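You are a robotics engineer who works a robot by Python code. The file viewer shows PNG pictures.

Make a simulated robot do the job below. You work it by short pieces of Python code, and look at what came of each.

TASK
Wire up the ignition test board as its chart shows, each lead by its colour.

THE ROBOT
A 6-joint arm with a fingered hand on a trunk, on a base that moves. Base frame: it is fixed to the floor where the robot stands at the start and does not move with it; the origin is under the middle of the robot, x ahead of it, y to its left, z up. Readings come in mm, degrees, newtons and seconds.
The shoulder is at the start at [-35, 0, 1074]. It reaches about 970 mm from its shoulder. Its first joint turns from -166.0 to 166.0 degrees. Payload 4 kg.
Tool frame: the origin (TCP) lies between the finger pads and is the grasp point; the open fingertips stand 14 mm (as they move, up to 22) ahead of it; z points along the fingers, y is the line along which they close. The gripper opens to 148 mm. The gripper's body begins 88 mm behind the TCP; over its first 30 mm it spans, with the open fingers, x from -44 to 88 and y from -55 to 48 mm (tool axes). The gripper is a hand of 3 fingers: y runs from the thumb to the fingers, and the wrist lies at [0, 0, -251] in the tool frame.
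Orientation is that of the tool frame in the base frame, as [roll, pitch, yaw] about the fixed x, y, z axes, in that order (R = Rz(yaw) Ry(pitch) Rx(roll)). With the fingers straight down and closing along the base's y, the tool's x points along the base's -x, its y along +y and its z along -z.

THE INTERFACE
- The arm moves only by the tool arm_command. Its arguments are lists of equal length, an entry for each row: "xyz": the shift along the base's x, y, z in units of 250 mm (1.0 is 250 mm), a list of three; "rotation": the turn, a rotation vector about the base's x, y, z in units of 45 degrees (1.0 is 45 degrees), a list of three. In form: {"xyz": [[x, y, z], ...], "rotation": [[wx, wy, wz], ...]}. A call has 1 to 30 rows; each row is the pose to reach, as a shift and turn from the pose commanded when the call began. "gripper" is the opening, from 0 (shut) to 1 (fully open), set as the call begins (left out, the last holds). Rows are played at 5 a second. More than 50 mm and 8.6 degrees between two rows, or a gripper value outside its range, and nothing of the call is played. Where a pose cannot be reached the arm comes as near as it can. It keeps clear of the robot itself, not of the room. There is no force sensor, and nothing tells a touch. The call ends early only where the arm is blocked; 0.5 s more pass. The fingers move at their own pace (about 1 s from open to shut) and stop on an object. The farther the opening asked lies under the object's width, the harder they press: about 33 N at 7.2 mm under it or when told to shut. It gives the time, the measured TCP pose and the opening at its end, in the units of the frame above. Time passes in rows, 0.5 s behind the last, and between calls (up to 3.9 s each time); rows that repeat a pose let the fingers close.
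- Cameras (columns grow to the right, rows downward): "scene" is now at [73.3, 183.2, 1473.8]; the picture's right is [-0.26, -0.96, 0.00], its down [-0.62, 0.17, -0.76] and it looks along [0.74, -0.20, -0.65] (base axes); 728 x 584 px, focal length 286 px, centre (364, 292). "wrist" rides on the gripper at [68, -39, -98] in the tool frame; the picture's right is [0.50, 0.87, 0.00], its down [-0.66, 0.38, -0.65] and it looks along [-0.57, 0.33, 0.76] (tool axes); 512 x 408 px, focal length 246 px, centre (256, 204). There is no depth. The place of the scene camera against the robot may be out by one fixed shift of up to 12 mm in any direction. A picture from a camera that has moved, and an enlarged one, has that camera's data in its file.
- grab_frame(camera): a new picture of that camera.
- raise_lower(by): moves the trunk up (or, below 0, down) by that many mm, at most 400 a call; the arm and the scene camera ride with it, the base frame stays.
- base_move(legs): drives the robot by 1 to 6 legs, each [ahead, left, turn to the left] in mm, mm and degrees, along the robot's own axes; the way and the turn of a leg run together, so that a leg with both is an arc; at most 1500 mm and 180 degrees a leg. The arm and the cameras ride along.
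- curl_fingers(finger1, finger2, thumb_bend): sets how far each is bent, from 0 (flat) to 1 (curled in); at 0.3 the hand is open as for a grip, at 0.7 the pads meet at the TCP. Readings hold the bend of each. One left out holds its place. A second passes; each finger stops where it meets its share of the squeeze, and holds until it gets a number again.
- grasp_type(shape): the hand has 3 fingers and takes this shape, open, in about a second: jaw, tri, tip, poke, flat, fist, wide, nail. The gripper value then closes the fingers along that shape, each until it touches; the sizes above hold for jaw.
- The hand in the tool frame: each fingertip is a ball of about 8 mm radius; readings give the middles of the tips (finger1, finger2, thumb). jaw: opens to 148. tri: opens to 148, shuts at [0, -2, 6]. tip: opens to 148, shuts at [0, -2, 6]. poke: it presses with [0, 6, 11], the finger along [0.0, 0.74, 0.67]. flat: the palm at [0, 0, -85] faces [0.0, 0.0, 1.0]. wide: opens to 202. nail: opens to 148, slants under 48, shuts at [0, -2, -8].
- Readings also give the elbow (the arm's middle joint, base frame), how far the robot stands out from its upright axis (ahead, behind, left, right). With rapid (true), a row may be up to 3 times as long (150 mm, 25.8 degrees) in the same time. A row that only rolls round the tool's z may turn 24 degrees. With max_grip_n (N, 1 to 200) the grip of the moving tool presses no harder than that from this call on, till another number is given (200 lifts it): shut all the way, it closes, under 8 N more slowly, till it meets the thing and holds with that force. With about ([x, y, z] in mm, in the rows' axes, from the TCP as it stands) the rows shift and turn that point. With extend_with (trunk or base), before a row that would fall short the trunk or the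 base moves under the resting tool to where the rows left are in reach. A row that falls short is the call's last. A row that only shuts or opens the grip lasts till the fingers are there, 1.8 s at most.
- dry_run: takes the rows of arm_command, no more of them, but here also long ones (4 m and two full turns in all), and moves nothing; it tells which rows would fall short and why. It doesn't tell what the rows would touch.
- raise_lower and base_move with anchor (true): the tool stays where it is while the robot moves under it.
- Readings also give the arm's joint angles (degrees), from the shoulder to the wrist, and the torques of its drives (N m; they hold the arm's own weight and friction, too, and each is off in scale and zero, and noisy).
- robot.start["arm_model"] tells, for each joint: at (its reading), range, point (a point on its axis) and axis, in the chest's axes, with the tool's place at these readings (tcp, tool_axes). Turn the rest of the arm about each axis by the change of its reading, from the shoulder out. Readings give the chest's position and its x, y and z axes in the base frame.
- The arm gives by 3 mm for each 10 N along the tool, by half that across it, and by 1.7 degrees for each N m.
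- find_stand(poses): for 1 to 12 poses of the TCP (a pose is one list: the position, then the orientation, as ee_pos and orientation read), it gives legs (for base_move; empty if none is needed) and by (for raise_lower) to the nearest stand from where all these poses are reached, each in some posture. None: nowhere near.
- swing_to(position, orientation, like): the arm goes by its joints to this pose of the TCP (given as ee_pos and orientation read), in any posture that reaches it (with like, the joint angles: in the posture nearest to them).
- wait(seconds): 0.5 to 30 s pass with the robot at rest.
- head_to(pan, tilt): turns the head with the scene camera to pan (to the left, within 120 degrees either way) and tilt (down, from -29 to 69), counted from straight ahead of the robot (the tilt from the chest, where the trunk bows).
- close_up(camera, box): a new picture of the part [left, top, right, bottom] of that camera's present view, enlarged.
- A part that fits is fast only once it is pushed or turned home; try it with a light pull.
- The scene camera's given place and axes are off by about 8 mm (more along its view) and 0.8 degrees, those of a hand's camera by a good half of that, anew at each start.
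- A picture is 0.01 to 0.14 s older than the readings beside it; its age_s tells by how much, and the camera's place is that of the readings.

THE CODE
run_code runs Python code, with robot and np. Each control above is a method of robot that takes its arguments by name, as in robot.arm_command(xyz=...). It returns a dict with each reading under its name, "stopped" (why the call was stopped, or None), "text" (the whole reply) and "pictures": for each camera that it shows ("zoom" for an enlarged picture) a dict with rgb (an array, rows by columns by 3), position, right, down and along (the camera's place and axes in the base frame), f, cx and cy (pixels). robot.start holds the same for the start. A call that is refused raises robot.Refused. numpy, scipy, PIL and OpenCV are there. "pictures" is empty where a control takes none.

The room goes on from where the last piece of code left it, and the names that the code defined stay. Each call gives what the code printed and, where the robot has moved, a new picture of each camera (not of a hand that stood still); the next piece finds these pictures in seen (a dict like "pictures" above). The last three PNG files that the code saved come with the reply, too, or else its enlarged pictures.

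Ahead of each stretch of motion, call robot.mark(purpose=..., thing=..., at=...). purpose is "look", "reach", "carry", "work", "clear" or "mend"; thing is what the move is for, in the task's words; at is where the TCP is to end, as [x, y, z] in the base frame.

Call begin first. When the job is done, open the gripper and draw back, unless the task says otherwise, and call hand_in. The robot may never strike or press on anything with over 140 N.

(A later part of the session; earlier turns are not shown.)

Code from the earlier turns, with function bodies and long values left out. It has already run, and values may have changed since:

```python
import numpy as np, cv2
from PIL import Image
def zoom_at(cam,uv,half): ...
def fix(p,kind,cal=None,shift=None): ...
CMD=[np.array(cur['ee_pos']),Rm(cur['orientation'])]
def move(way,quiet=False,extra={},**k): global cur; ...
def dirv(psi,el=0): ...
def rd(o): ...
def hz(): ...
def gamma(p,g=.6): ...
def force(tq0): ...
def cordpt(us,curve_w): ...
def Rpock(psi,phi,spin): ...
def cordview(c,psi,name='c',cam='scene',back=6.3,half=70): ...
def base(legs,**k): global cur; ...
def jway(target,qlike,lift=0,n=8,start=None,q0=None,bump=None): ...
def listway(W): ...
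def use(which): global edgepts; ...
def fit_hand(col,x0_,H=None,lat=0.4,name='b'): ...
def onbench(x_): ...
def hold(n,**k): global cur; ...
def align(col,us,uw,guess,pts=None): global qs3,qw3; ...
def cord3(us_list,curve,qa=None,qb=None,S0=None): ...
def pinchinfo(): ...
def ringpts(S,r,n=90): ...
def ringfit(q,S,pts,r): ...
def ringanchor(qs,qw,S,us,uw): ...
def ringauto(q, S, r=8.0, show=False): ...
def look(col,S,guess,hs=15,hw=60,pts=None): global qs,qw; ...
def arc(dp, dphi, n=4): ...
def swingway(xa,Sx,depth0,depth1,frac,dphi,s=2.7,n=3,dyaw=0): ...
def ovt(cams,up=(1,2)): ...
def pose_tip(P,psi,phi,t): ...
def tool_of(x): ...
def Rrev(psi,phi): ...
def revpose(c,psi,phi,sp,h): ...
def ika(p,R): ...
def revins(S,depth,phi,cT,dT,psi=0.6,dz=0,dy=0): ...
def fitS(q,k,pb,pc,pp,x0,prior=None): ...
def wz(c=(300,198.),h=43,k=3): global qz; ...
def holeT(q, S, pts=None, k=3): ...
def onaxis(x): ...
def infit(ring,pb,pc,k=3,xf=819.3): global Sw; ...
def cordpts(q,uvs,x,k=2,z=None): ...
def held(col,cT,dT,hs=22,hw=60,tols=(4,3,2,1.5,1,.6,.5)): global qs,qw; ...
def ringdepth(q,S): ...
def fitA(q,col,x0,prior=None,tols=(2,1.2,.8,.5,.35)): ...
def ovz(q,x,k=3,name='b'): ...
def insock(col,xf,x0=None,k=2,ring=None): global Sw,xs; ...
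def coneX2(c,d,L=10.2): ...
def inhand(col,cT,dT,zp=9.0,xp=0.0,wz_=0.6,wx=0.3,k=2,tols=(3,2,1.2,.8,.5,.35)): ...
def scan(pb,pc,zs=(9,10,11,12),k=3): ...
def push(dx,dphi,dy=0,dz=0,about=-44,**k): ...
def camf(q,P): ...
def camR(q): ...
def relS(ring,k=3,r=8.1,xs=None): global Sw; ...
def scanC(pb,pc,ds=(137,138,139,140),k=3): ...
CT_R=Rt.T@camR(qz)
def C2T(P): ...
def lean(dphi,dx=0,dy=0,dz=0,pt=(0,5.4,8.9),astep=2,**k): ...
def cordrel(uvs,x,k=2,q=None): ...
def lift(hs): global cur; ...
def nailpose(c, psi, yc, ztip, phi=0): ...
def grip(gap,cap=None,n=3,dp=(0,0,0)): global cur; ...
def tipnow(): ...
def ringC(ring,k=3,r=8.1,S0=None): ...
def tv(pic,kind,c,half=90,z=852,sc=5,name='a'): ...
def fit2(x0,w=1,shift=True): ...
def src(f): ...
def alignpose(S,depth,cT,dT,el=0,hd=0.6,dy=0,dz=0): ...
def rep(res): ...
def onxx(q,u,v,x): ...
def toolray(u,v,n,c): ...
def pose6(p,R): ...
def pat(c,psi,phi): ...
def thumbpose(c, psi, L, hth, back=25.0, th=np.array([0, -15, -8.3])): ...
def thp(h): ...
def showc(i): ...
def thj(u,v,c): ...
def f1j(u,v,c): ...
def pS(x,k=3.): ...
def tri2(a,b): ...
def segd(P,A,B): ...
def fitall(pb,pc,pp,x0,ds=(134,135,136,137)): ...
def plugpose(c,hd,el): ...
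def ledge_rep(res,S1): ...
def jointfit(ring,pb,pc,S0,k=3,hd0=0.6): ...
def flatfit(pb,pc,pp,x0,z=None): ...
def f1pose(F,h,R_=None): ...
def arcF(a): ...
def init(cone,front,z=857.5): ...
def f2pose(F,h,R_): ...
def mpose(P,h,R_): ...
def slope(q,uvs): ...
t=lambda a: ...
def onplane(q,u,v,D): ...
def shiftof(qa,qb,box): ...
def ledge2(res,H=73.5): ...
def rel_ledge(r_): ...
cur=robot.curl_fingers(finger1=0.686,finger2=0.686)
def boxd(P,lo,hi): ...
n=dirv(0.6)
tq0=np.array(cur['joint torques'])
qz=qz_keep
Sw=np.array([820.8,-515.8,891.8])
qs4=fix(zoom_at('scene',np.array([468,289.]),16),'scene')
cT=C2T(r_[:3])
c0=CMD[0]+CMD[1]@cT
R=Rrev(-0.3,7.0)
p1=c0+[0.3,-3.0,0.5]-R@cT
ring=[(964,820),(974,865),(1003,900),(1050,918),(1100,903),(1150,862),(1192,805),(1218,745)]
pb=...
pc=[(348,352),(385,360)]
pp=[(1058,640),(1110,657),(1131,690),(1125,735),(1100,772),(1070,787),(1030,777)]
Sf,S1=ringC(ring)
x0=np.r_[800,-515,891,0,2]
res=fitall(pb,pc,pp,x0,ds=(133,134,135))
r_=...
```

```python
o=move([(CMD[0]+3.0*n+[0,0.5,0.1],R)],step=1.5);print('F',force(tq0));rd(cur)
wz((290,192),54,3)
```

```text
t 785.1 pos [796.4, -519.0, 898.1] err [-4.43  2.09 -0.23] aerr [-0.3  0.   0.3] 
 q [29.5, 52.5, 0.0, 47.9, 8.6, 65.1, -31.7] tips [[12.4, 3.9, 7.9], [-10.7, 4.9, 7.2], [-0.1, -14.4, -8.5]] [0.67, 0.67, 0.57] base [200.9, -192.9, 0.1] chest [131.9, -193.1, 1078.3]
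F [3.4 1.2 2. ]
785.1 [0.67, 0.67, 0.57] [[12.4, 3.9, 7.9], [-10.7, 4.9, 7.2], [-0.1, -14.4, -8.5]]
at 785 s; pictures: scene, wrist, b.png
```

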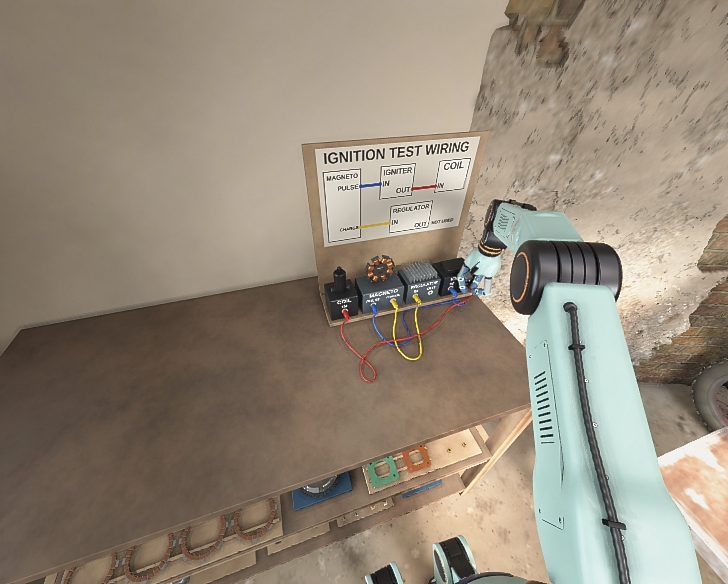

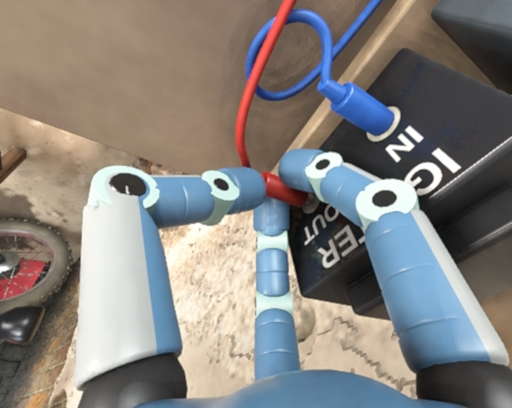

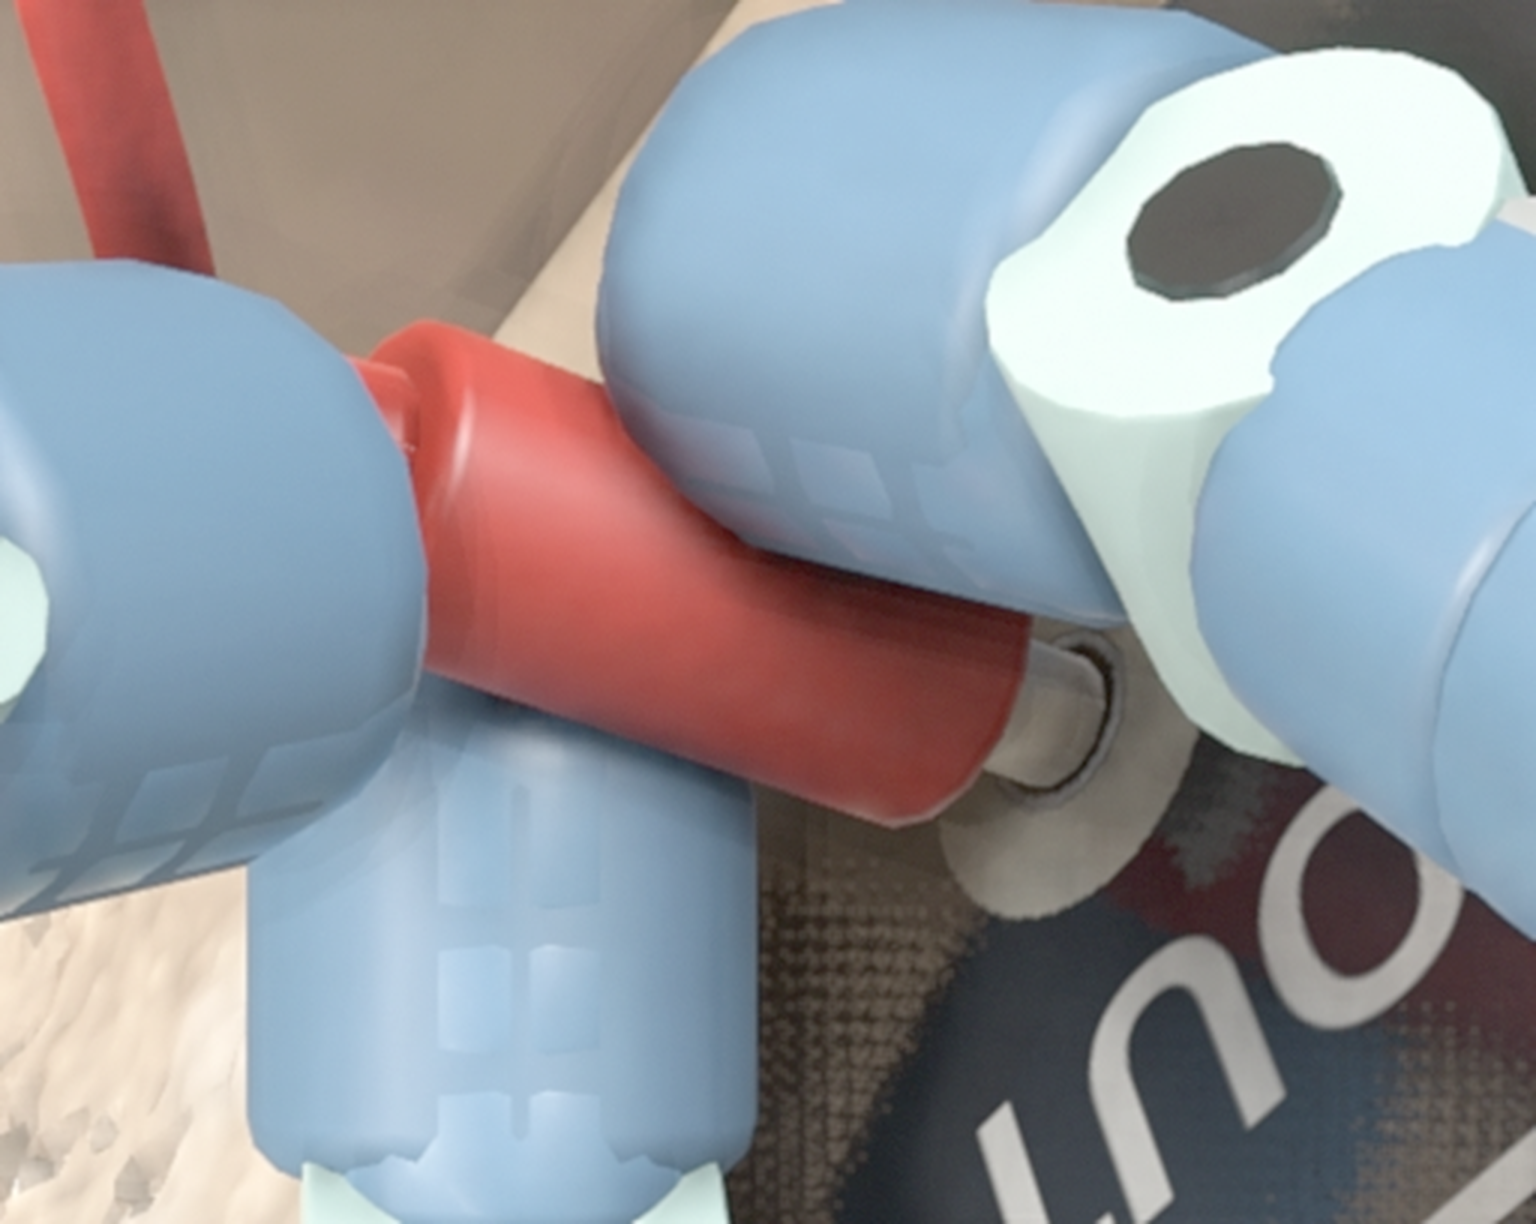

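```python
qz_prev=qz
o=move([(CMD[0]+2.2*n+[0,0.2,0.0],R)],step=1.2);print('F',force(tq0));rd(cur)
wz((290,192),54,3)
```

```text
t 785.8 pos [797.2, -518.1, 898.8] err [-5.83  2.77  0.47] aerr [-0.3  0.   0.4] 
 q [29.4, 52.9, 0.0, 47.0, 8.5, 65.6, -31.6] tips [[11.8, 1.9, 7.8], [-10.7, 4.9, 7.2], [-0.1, -14.4, -8.5]] [0.67, 0.67, 0.57] base [200.9, -192.9, 0.1] chest [131.3, -193.0, 1078.8]
F [6.  2.2 2.6]
785.8 [0.67, 0.67, 0.57] [[11.8, 1.9, 7.8], [-10.7, 4.9, 7.2], [-0.1, -14.4, -8.5]]
at 786 s; pictures: scene, wrist, b.png
```

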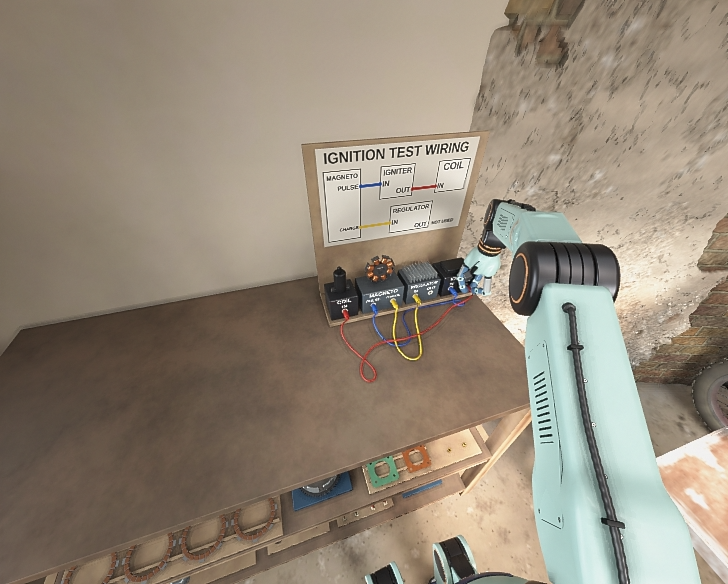

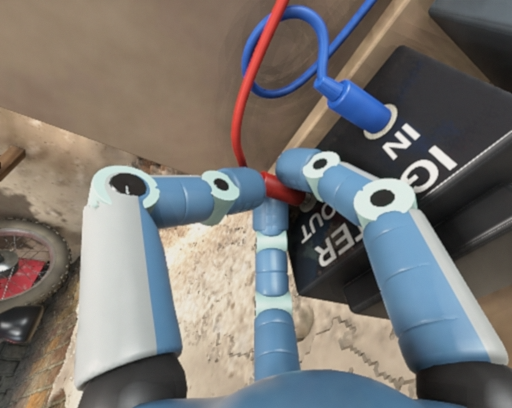

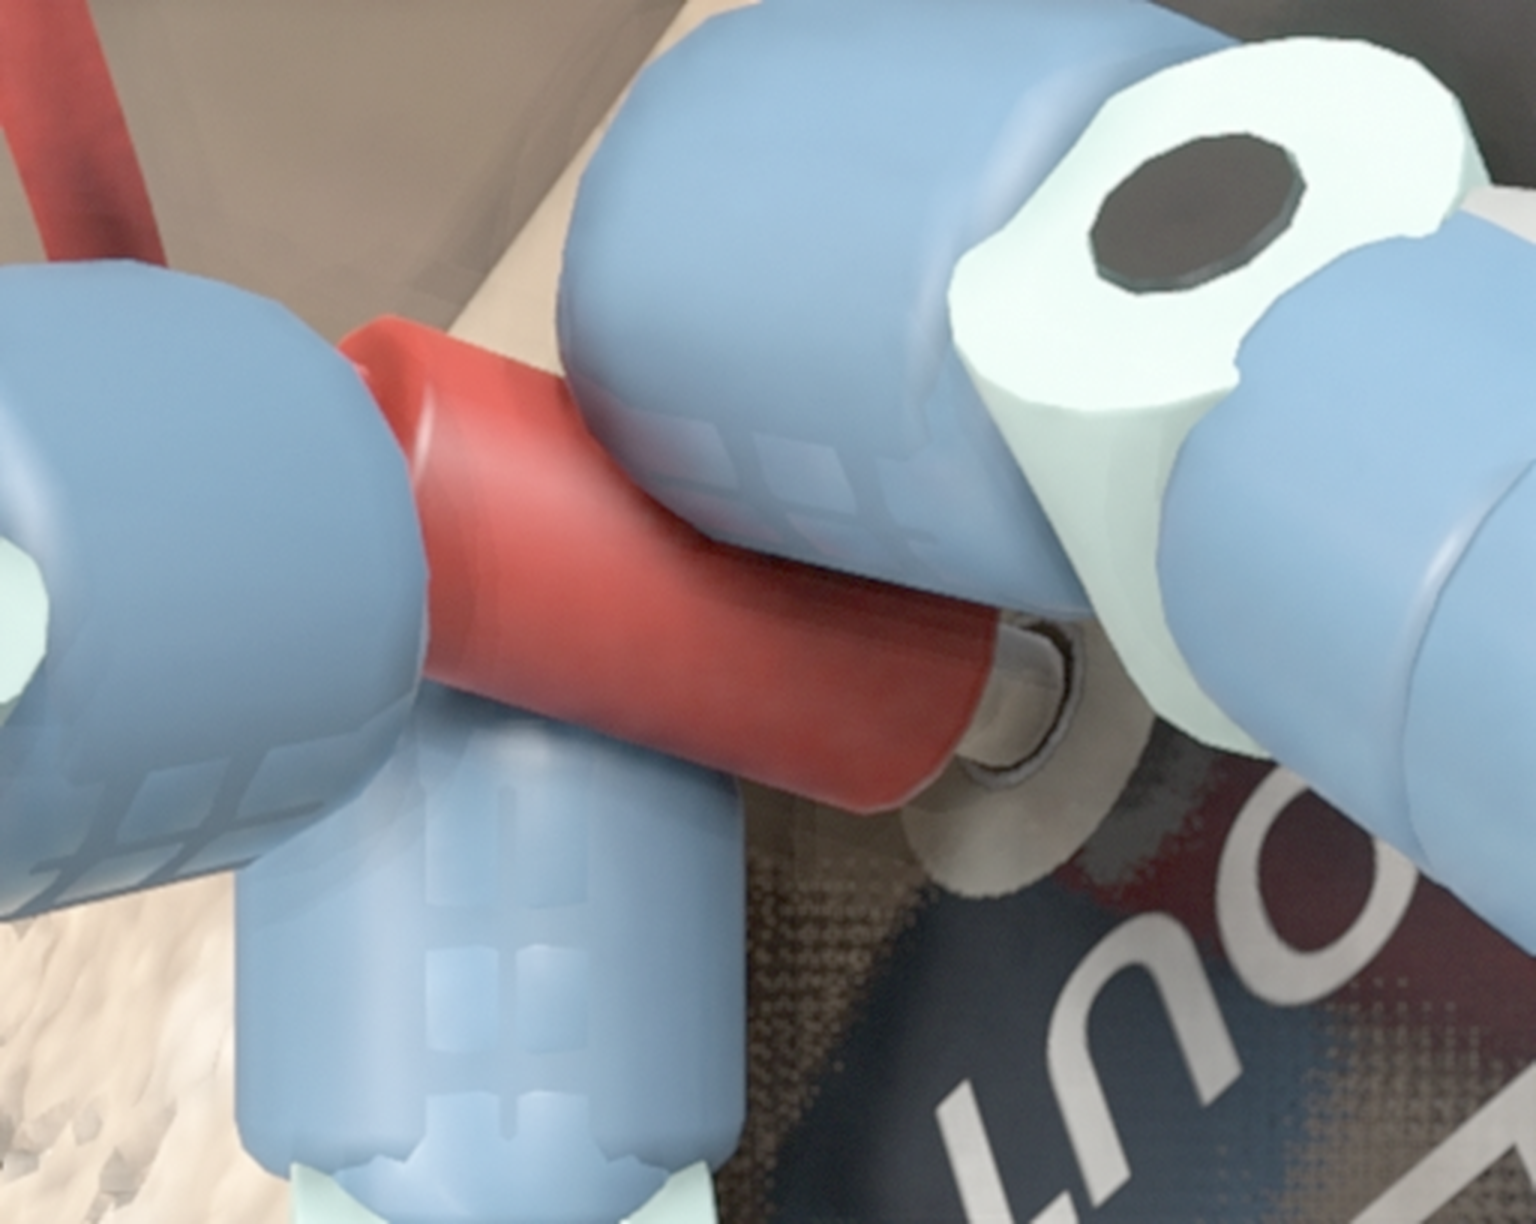

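```python
ring=[(902,810),(912,850),(942,882),(985,897),(1035,884),(1085,845),(1125,790),(1150,725)]
pb=[(345,342),(368,323),(393,314),(425,323),(490,348),(555,374),(999,618),(992,665),(975,715),(950,762),(910,800),(870,814),(835,806),(750,780),(650,748),(540,713),(440,683)]
pp=[(1005,627),(1045,640),(1063,672),(1055,720),(1028,757),(1000,768),(970,758)]
xJ=jointfit(ring,pb,[],Sw)
res=fitall(pb,[],pp,np.r_[800,-515,891,2,2],ds=(133,134))
o=move([(CMD[0]-5.2*n+[0,-0.1,0.0],R)],step=1.8);print('F',force(tq0));rd(cur)
wz((290,192),54,3)
```

```text
S [ 820.  -516.3  893.9] depth 3.45 hd/el [ 3.1 -1.2] rms 0.08
None 7 [ 799.1 -515.1  897.7   -2.3   -9. ] 0.301 depth 127.5 tool [4.8 1.7 2. ] yaw -2.3 pitch 16.1 z@y6 3.3 tip [ 821.  -516.   894.3]
None 0 [ 801.5 -517.6  893.9    3.3   -0.1] 0.051 depth 132.5 tool [2.3 3.5 6.1] yaw 3.3 pitch 7.1 z@y6 6.4 tip [ 823.7 -516.3  893.9]
133 0 [ 801.7 -517.8  893.6    3.7    0.7] 0.052 depth 133.0 tool [2.1 3.7 6.5] yaw 3.7 pitch 6.3 z@y6 6.8 tip [ 823.9 -516.4  893.9]
134 0 [ 802.2 -518.3  892.9    4.8    2.7] 0.069 depth 134.0 tool [1.7 4.1 7.3] yaw 4.8 pitch 4.3 z@y6 7.4 tip [ 824.3 -516.4  893.9]
t 786.8 pos [794.0, -519.0, 898.3] err [-3.83  2.02 -0.03] aerr [-0.5 -0.1  0.3] 
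 q [29.5, 51.9, 0.0, 49.0, 8.7, 64.4, -31.8] tips [[12.1, 5.6, 8.2], [-11.6, 6.7, 7.2], [-0.1, -14.4, -8.5]] [0.67, 0.67, 0.57] base [201.0, -192.9, 0.2] chest [133.0, -193.3, 1078.5]
F [-0.3  0.6  1. ]
786.8 [0.67, 0.67, 0.57] [[12.1, 5.6, 8.2], [-11.6, 6.7, 7.2], [-0.1, -14.4, -8.5]]
at 787 s; pictures: scene, wrist, b.png
```

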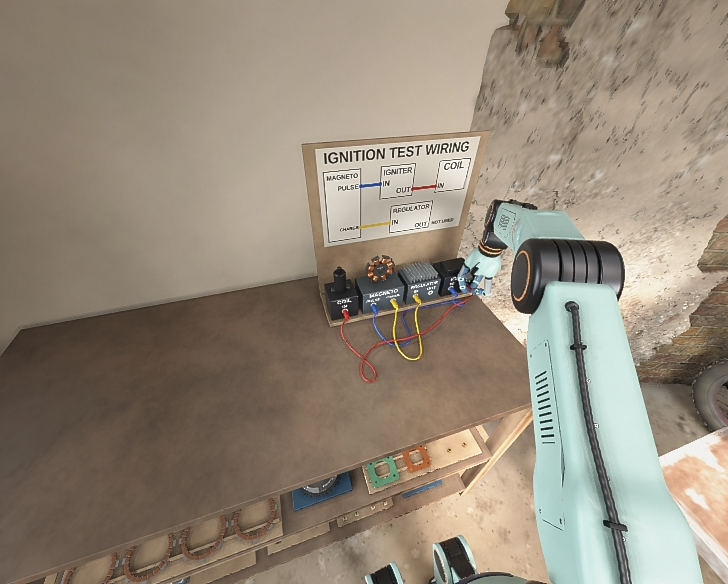

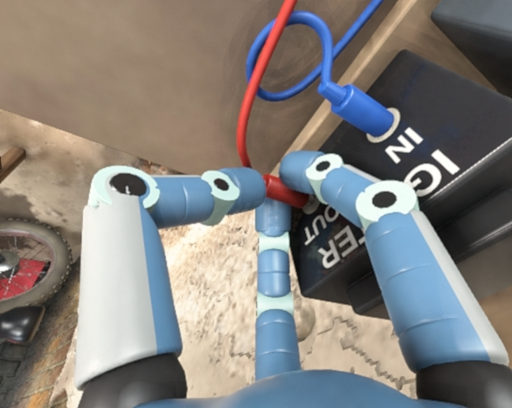

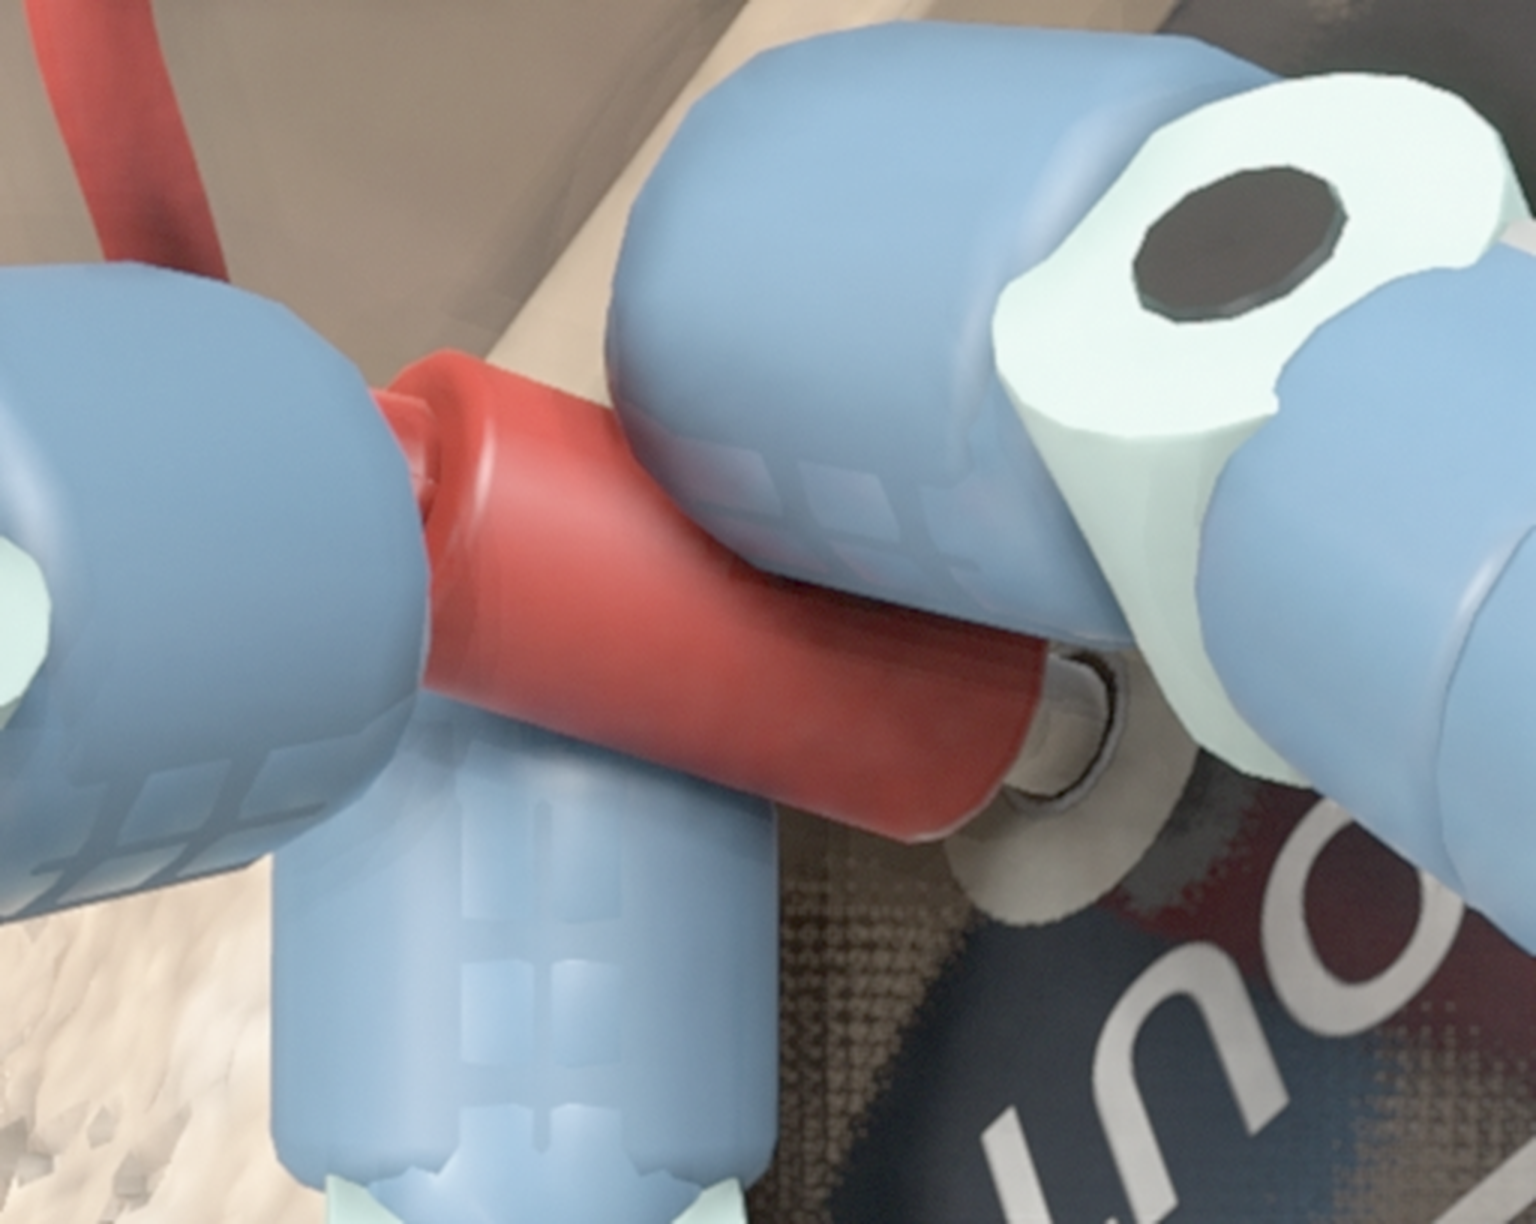

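```python
o=move([(CMD[0]-2.3*n+[0,0.1,0.0],R)],step=1.3,quiet=True);print('F',force(tq0),cur['ee_pos']);rd(cur)
wz((290,192),54,3);Image.fromarray(gamma(qz)).resize((1024,816),Image.LANCZOS).save('a.png')
```

```text
F [-2.1  0.   1. ] [792.4, -517.5, 898.4]
787.5 [0.66, 0.66, 0.57] [[11.6, 6.5, 7.7], [-12.2, 8.2, 6.7], [-0.1, -14.4, -8.5]]
at 788 s; pictures: scene, wrist, b.png, a.png
```

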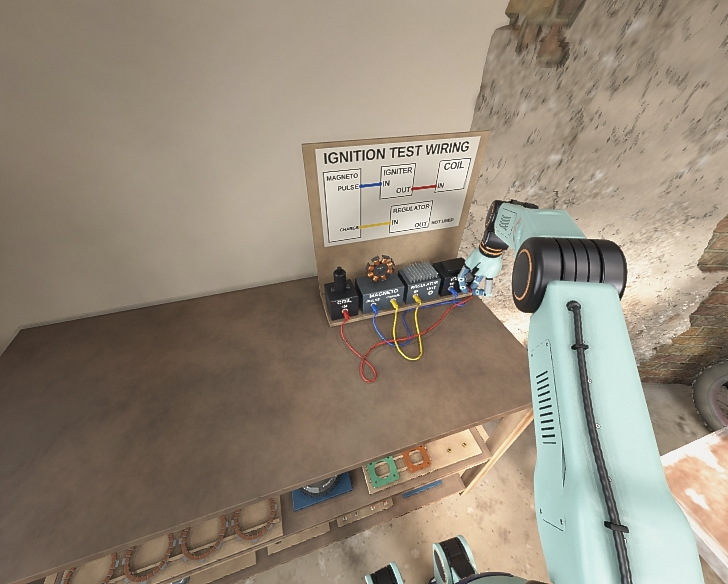

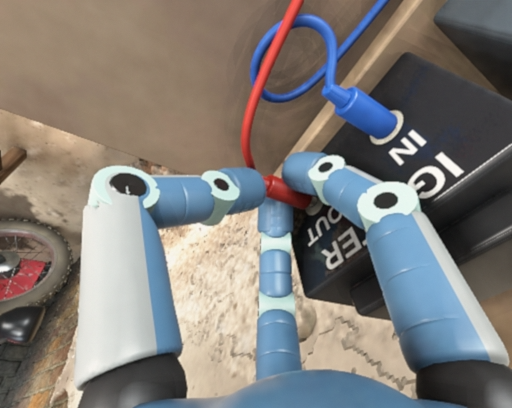

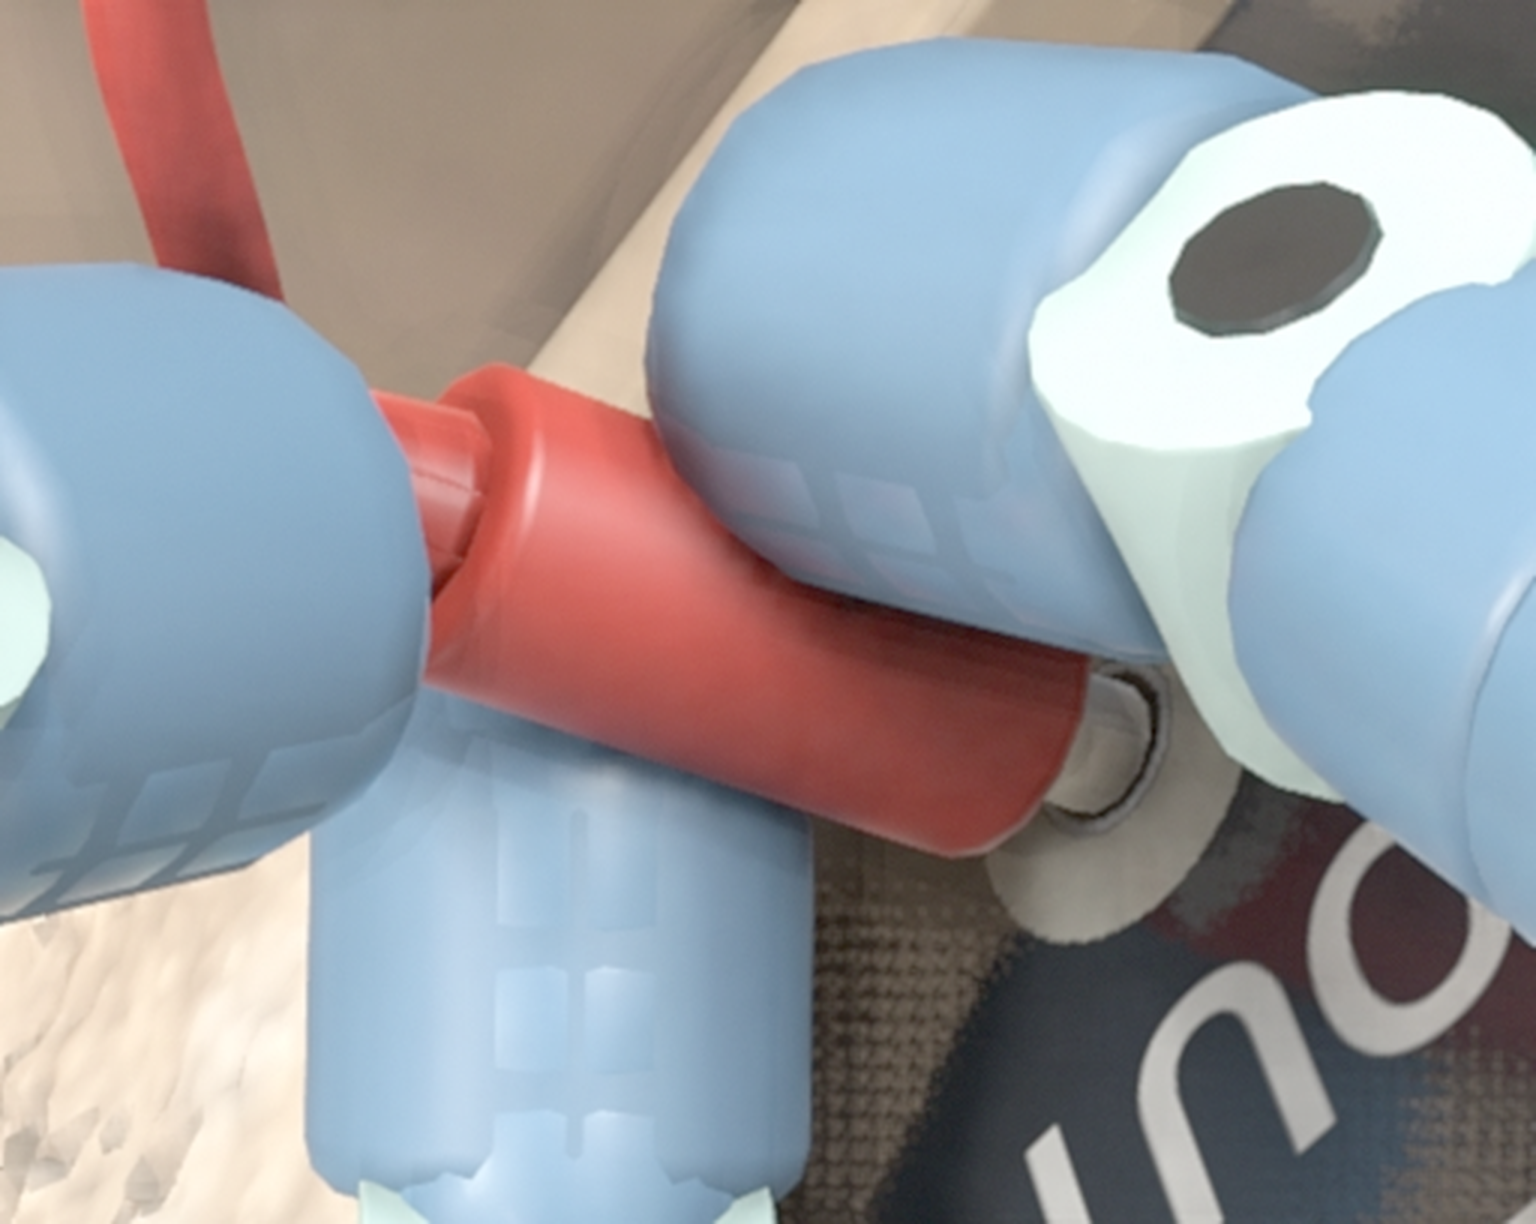

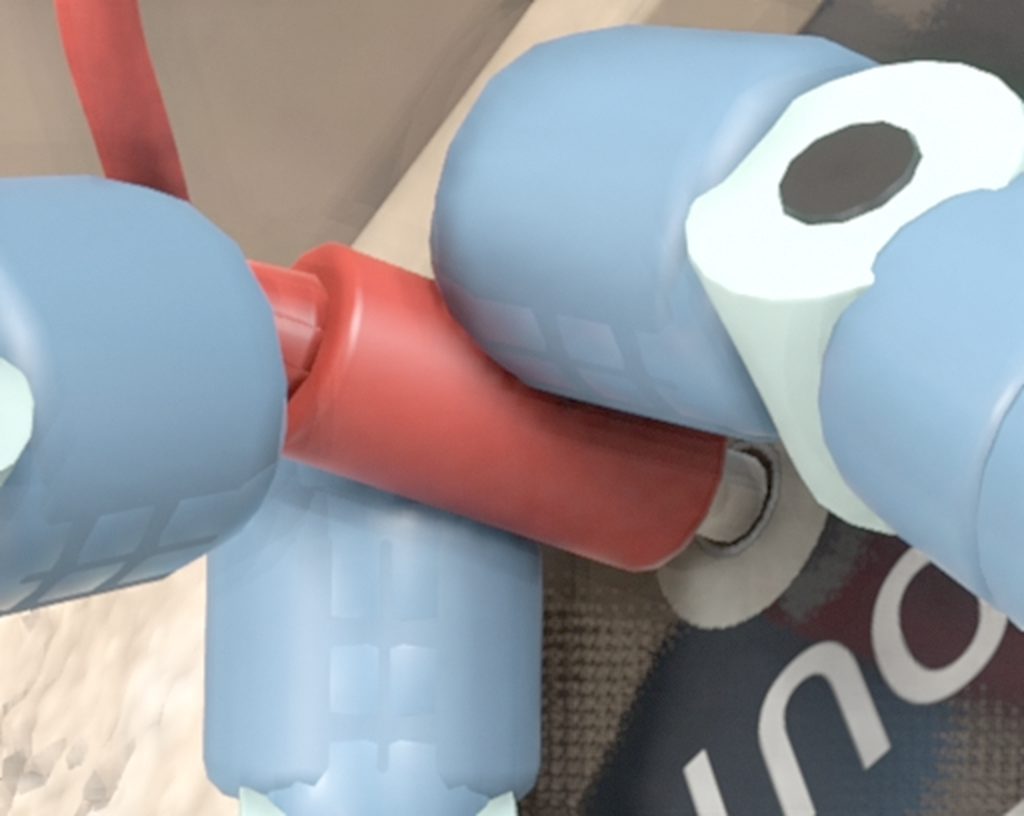

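```python
cur=robot.curl_fingers(finger1=0.650,finger2=0.650);rd(cur);print('F',force(tq0),cur['ee_pos'])
wz((290,192),54,3)
```

```text
788.8 [0.65, 0.66, 0.57] [[13.9, 6.9, 9.0], [-12.2, 8.2, 6.7], [-0.1, -14.4, -8.5]]
F [-0.5 -0.2  0.4] [792.3, -518.3, 898.7]
at 789 s; pictures: scene, wrist, b.png
```

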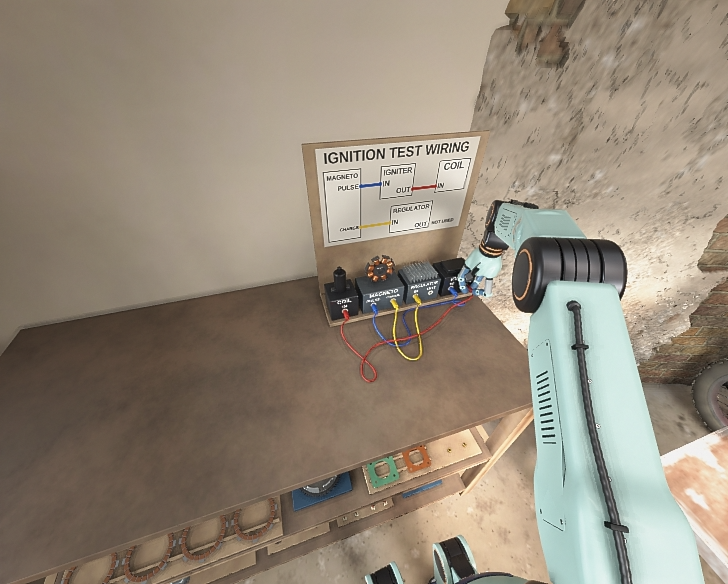

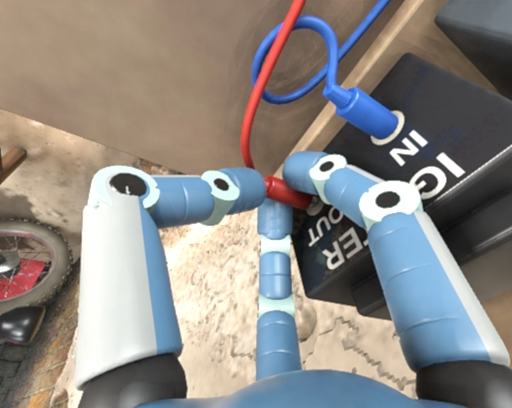

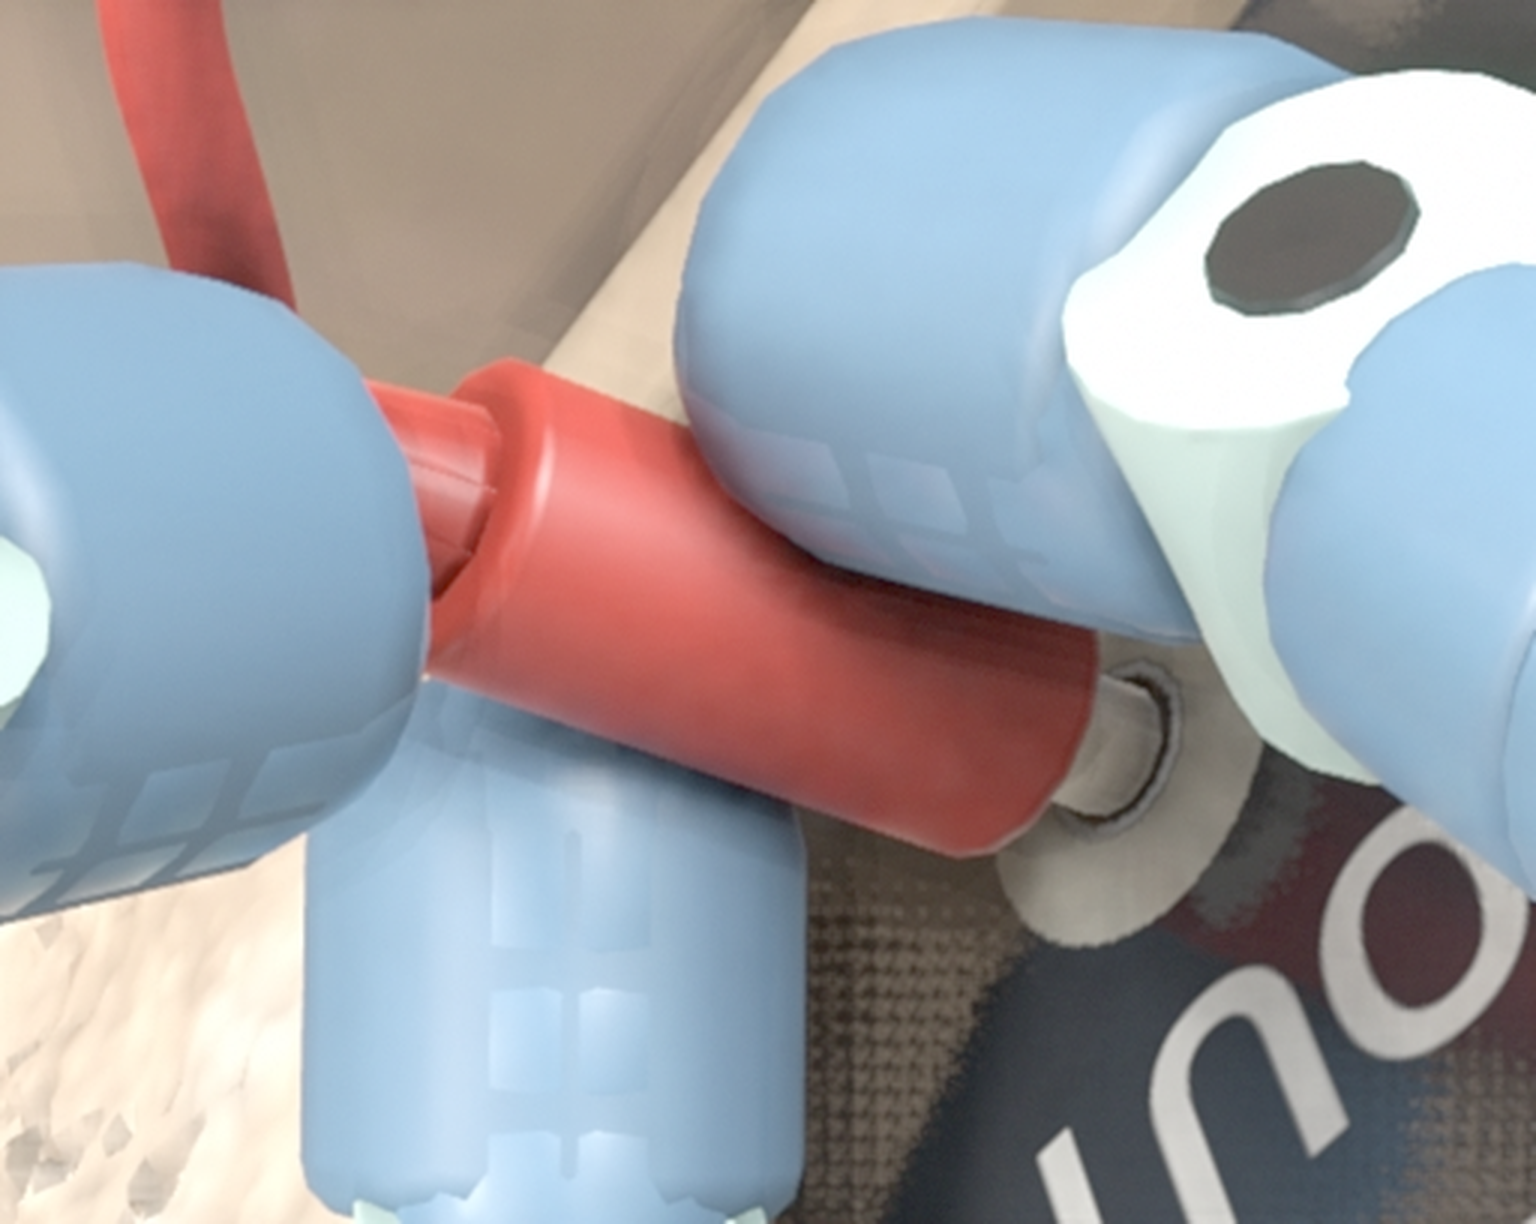

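```python
cur=robot.curl_fingers(finger1=0.638,finger2=0.638);rd(cur);print('F',force(tq0),cur['ee_pos'])
wz((290,192),54,3)
```

```text
790.1 [0.63, 0.63, 0.57] [[18.3, 9.3, 6.1], [-17.8, 11.4, 6.0], [-0.1, -14.4, -8.5]]
F [-0.1  0.   0.7] [792.2, -518.4, 898.8]
at 790 s; pictures: scene, wrist, b.png
```

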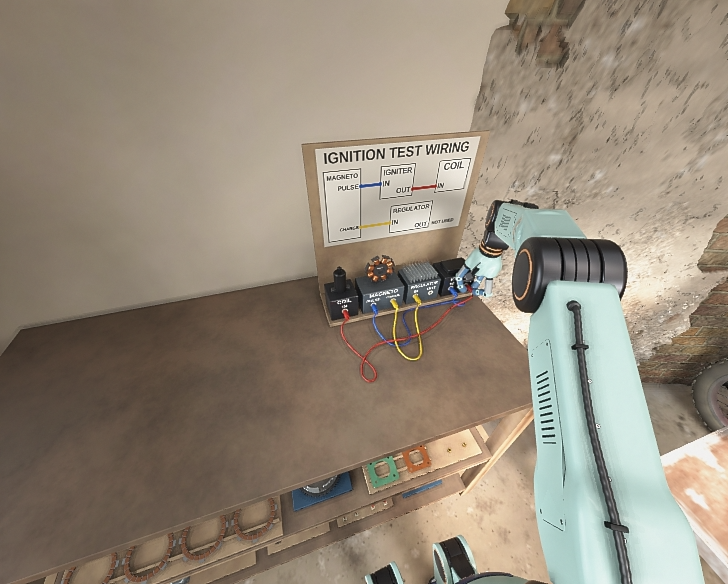

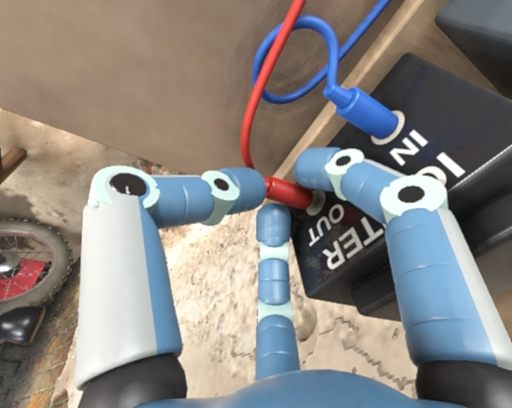

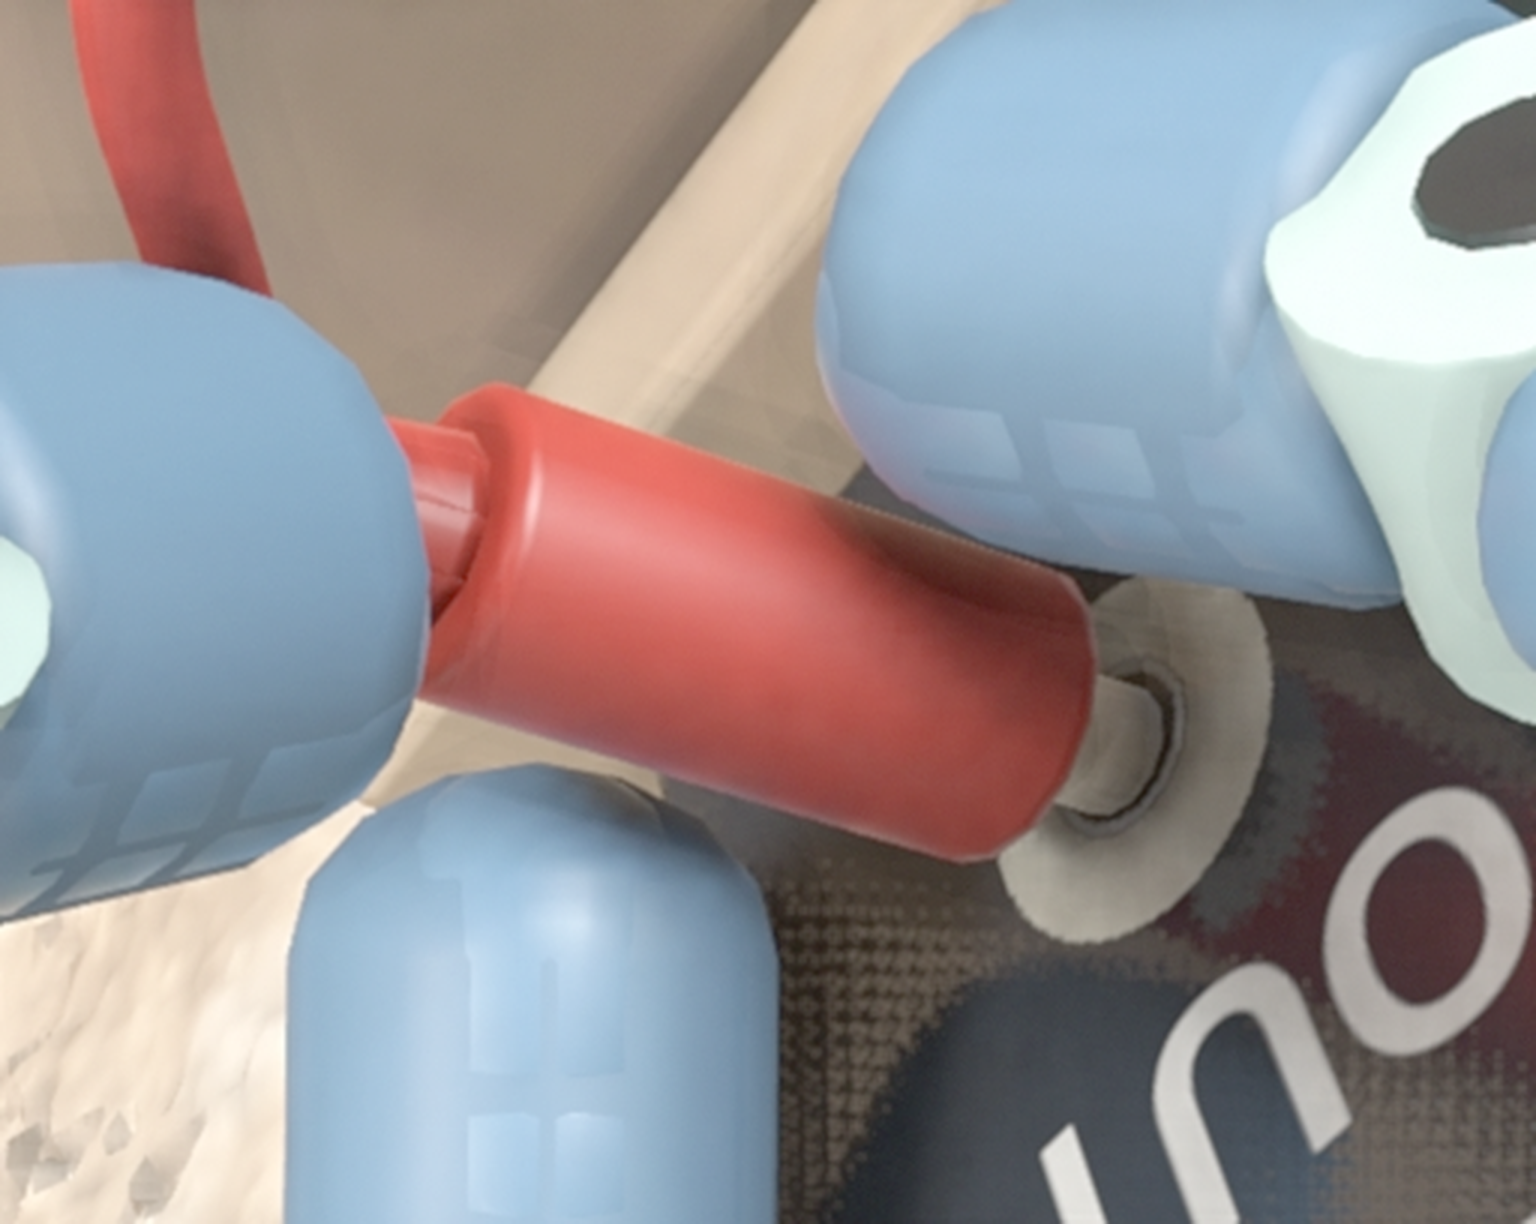

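```python
ring=[(1100,605),(1135,578),(1250,592),(1268,645),(1268,720),(1245,795),(1200,870),(1145,925),(1090,943),(1040,930),(1008,890),(1000,860)]
pb=[(443,413),(468,392),(498,382),(530,392),(620,424),(740,465),(860,507),(980,548),(1060,573),(1088,610),(1096,660),(1085,715),(1062,780),(1035,825),(1000,854),(965,862),(925,855),(830,826),(720,792),(600,755),(480,718),(425,700)]
pc=[(393,417),(430,425)]
xJ=jointfit(ring,pb,pc,Sw)
res=fitall(pb,pc,[],np.r_[800,-515,891,2,2],ds=(134,135,136))
Sf,S1=ringC(ring)
for r_ in res: d=dirv(r_[3],r_[4]);print(r_[:3]+22.2*d-Sf,'cone end tool',C2T(r_[:3]-23.2*d))
qs4=fix(zoom_at('scene',np.array([470,294.]),18),'scene');Image.fromarray(gamma(qs4)).resize((1456,1168),Image.LANCZOS).save('a.png')
```

```text
S [ 820.  -516.1  893.4] depth 3.61 hd/el [5.8 1.7] rms 0.11
None 0 [ 801.4 -518.   892.9    5.8    2.2] 0.063 depth 135.9 tool [1.3 9.  7.4] yaw 5.8 pitch 4.8 z@y6 7.1 tip [ 823.5 -515.7  893.8]
None 0 [ 801.4 -518.   892.9    5.8    2.2] 0.063 depth 135.9 tool [1.3 9.  7.4] yaw 5.8 pitch 4.8 z@y6 7.1 tip [ 823.5 -515.7  893.8]
134 0 [ 800.5 -517.1  894.2    3.6   -1. ] 0.09 depth 134.1 tool [2.1 8.3 5.9] yaw 3.6 pitch 8.1 z@y6 5.6 tip [ 822.7 -515.7  893.9]
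135 0 [ 801.  -517.6  893.5    4.8    0.7] 0.07 depth 135.0 tool [1.7 8.7 6.7] yaw 4.8 pitch 6.3 z@y6 6.4 tip [ 823.1 -515.7  893.8]
136 0 [ 801.5 -518.   892.8    5.9    2.5] 0.062 depth 136.0 tool [1.2 9.1 7.5] yaw 5.9 pitch 4.6 z@y6 7.2 tip [ 823.5 -515.7  893.8]
ring free [ 820.71 -516.54  892.51] 1.02 cam [ 34.52  -1.24 143.43] | on old depth [ 820.84 -516.64  892.37] cam [ 34.56  -1.24 143.64]
[2.76 0.82 1.27] cone end tool [ -1.03 -14.01   5.43]
[2.76 0.82 1.27] cone end tool [ -1.03 -14.01   5.43]
[1.96 0.85 1.34] cone end tool [  0.69 -14.64   2.68]
[2.41 0.83 1.29] cone end tool [ -0.23 -14.31   4.15]
[2.83 0.81 1.25] cone end tool [ -1.15 -13.95   5.63]
at 790 s; pictures: a.png
```

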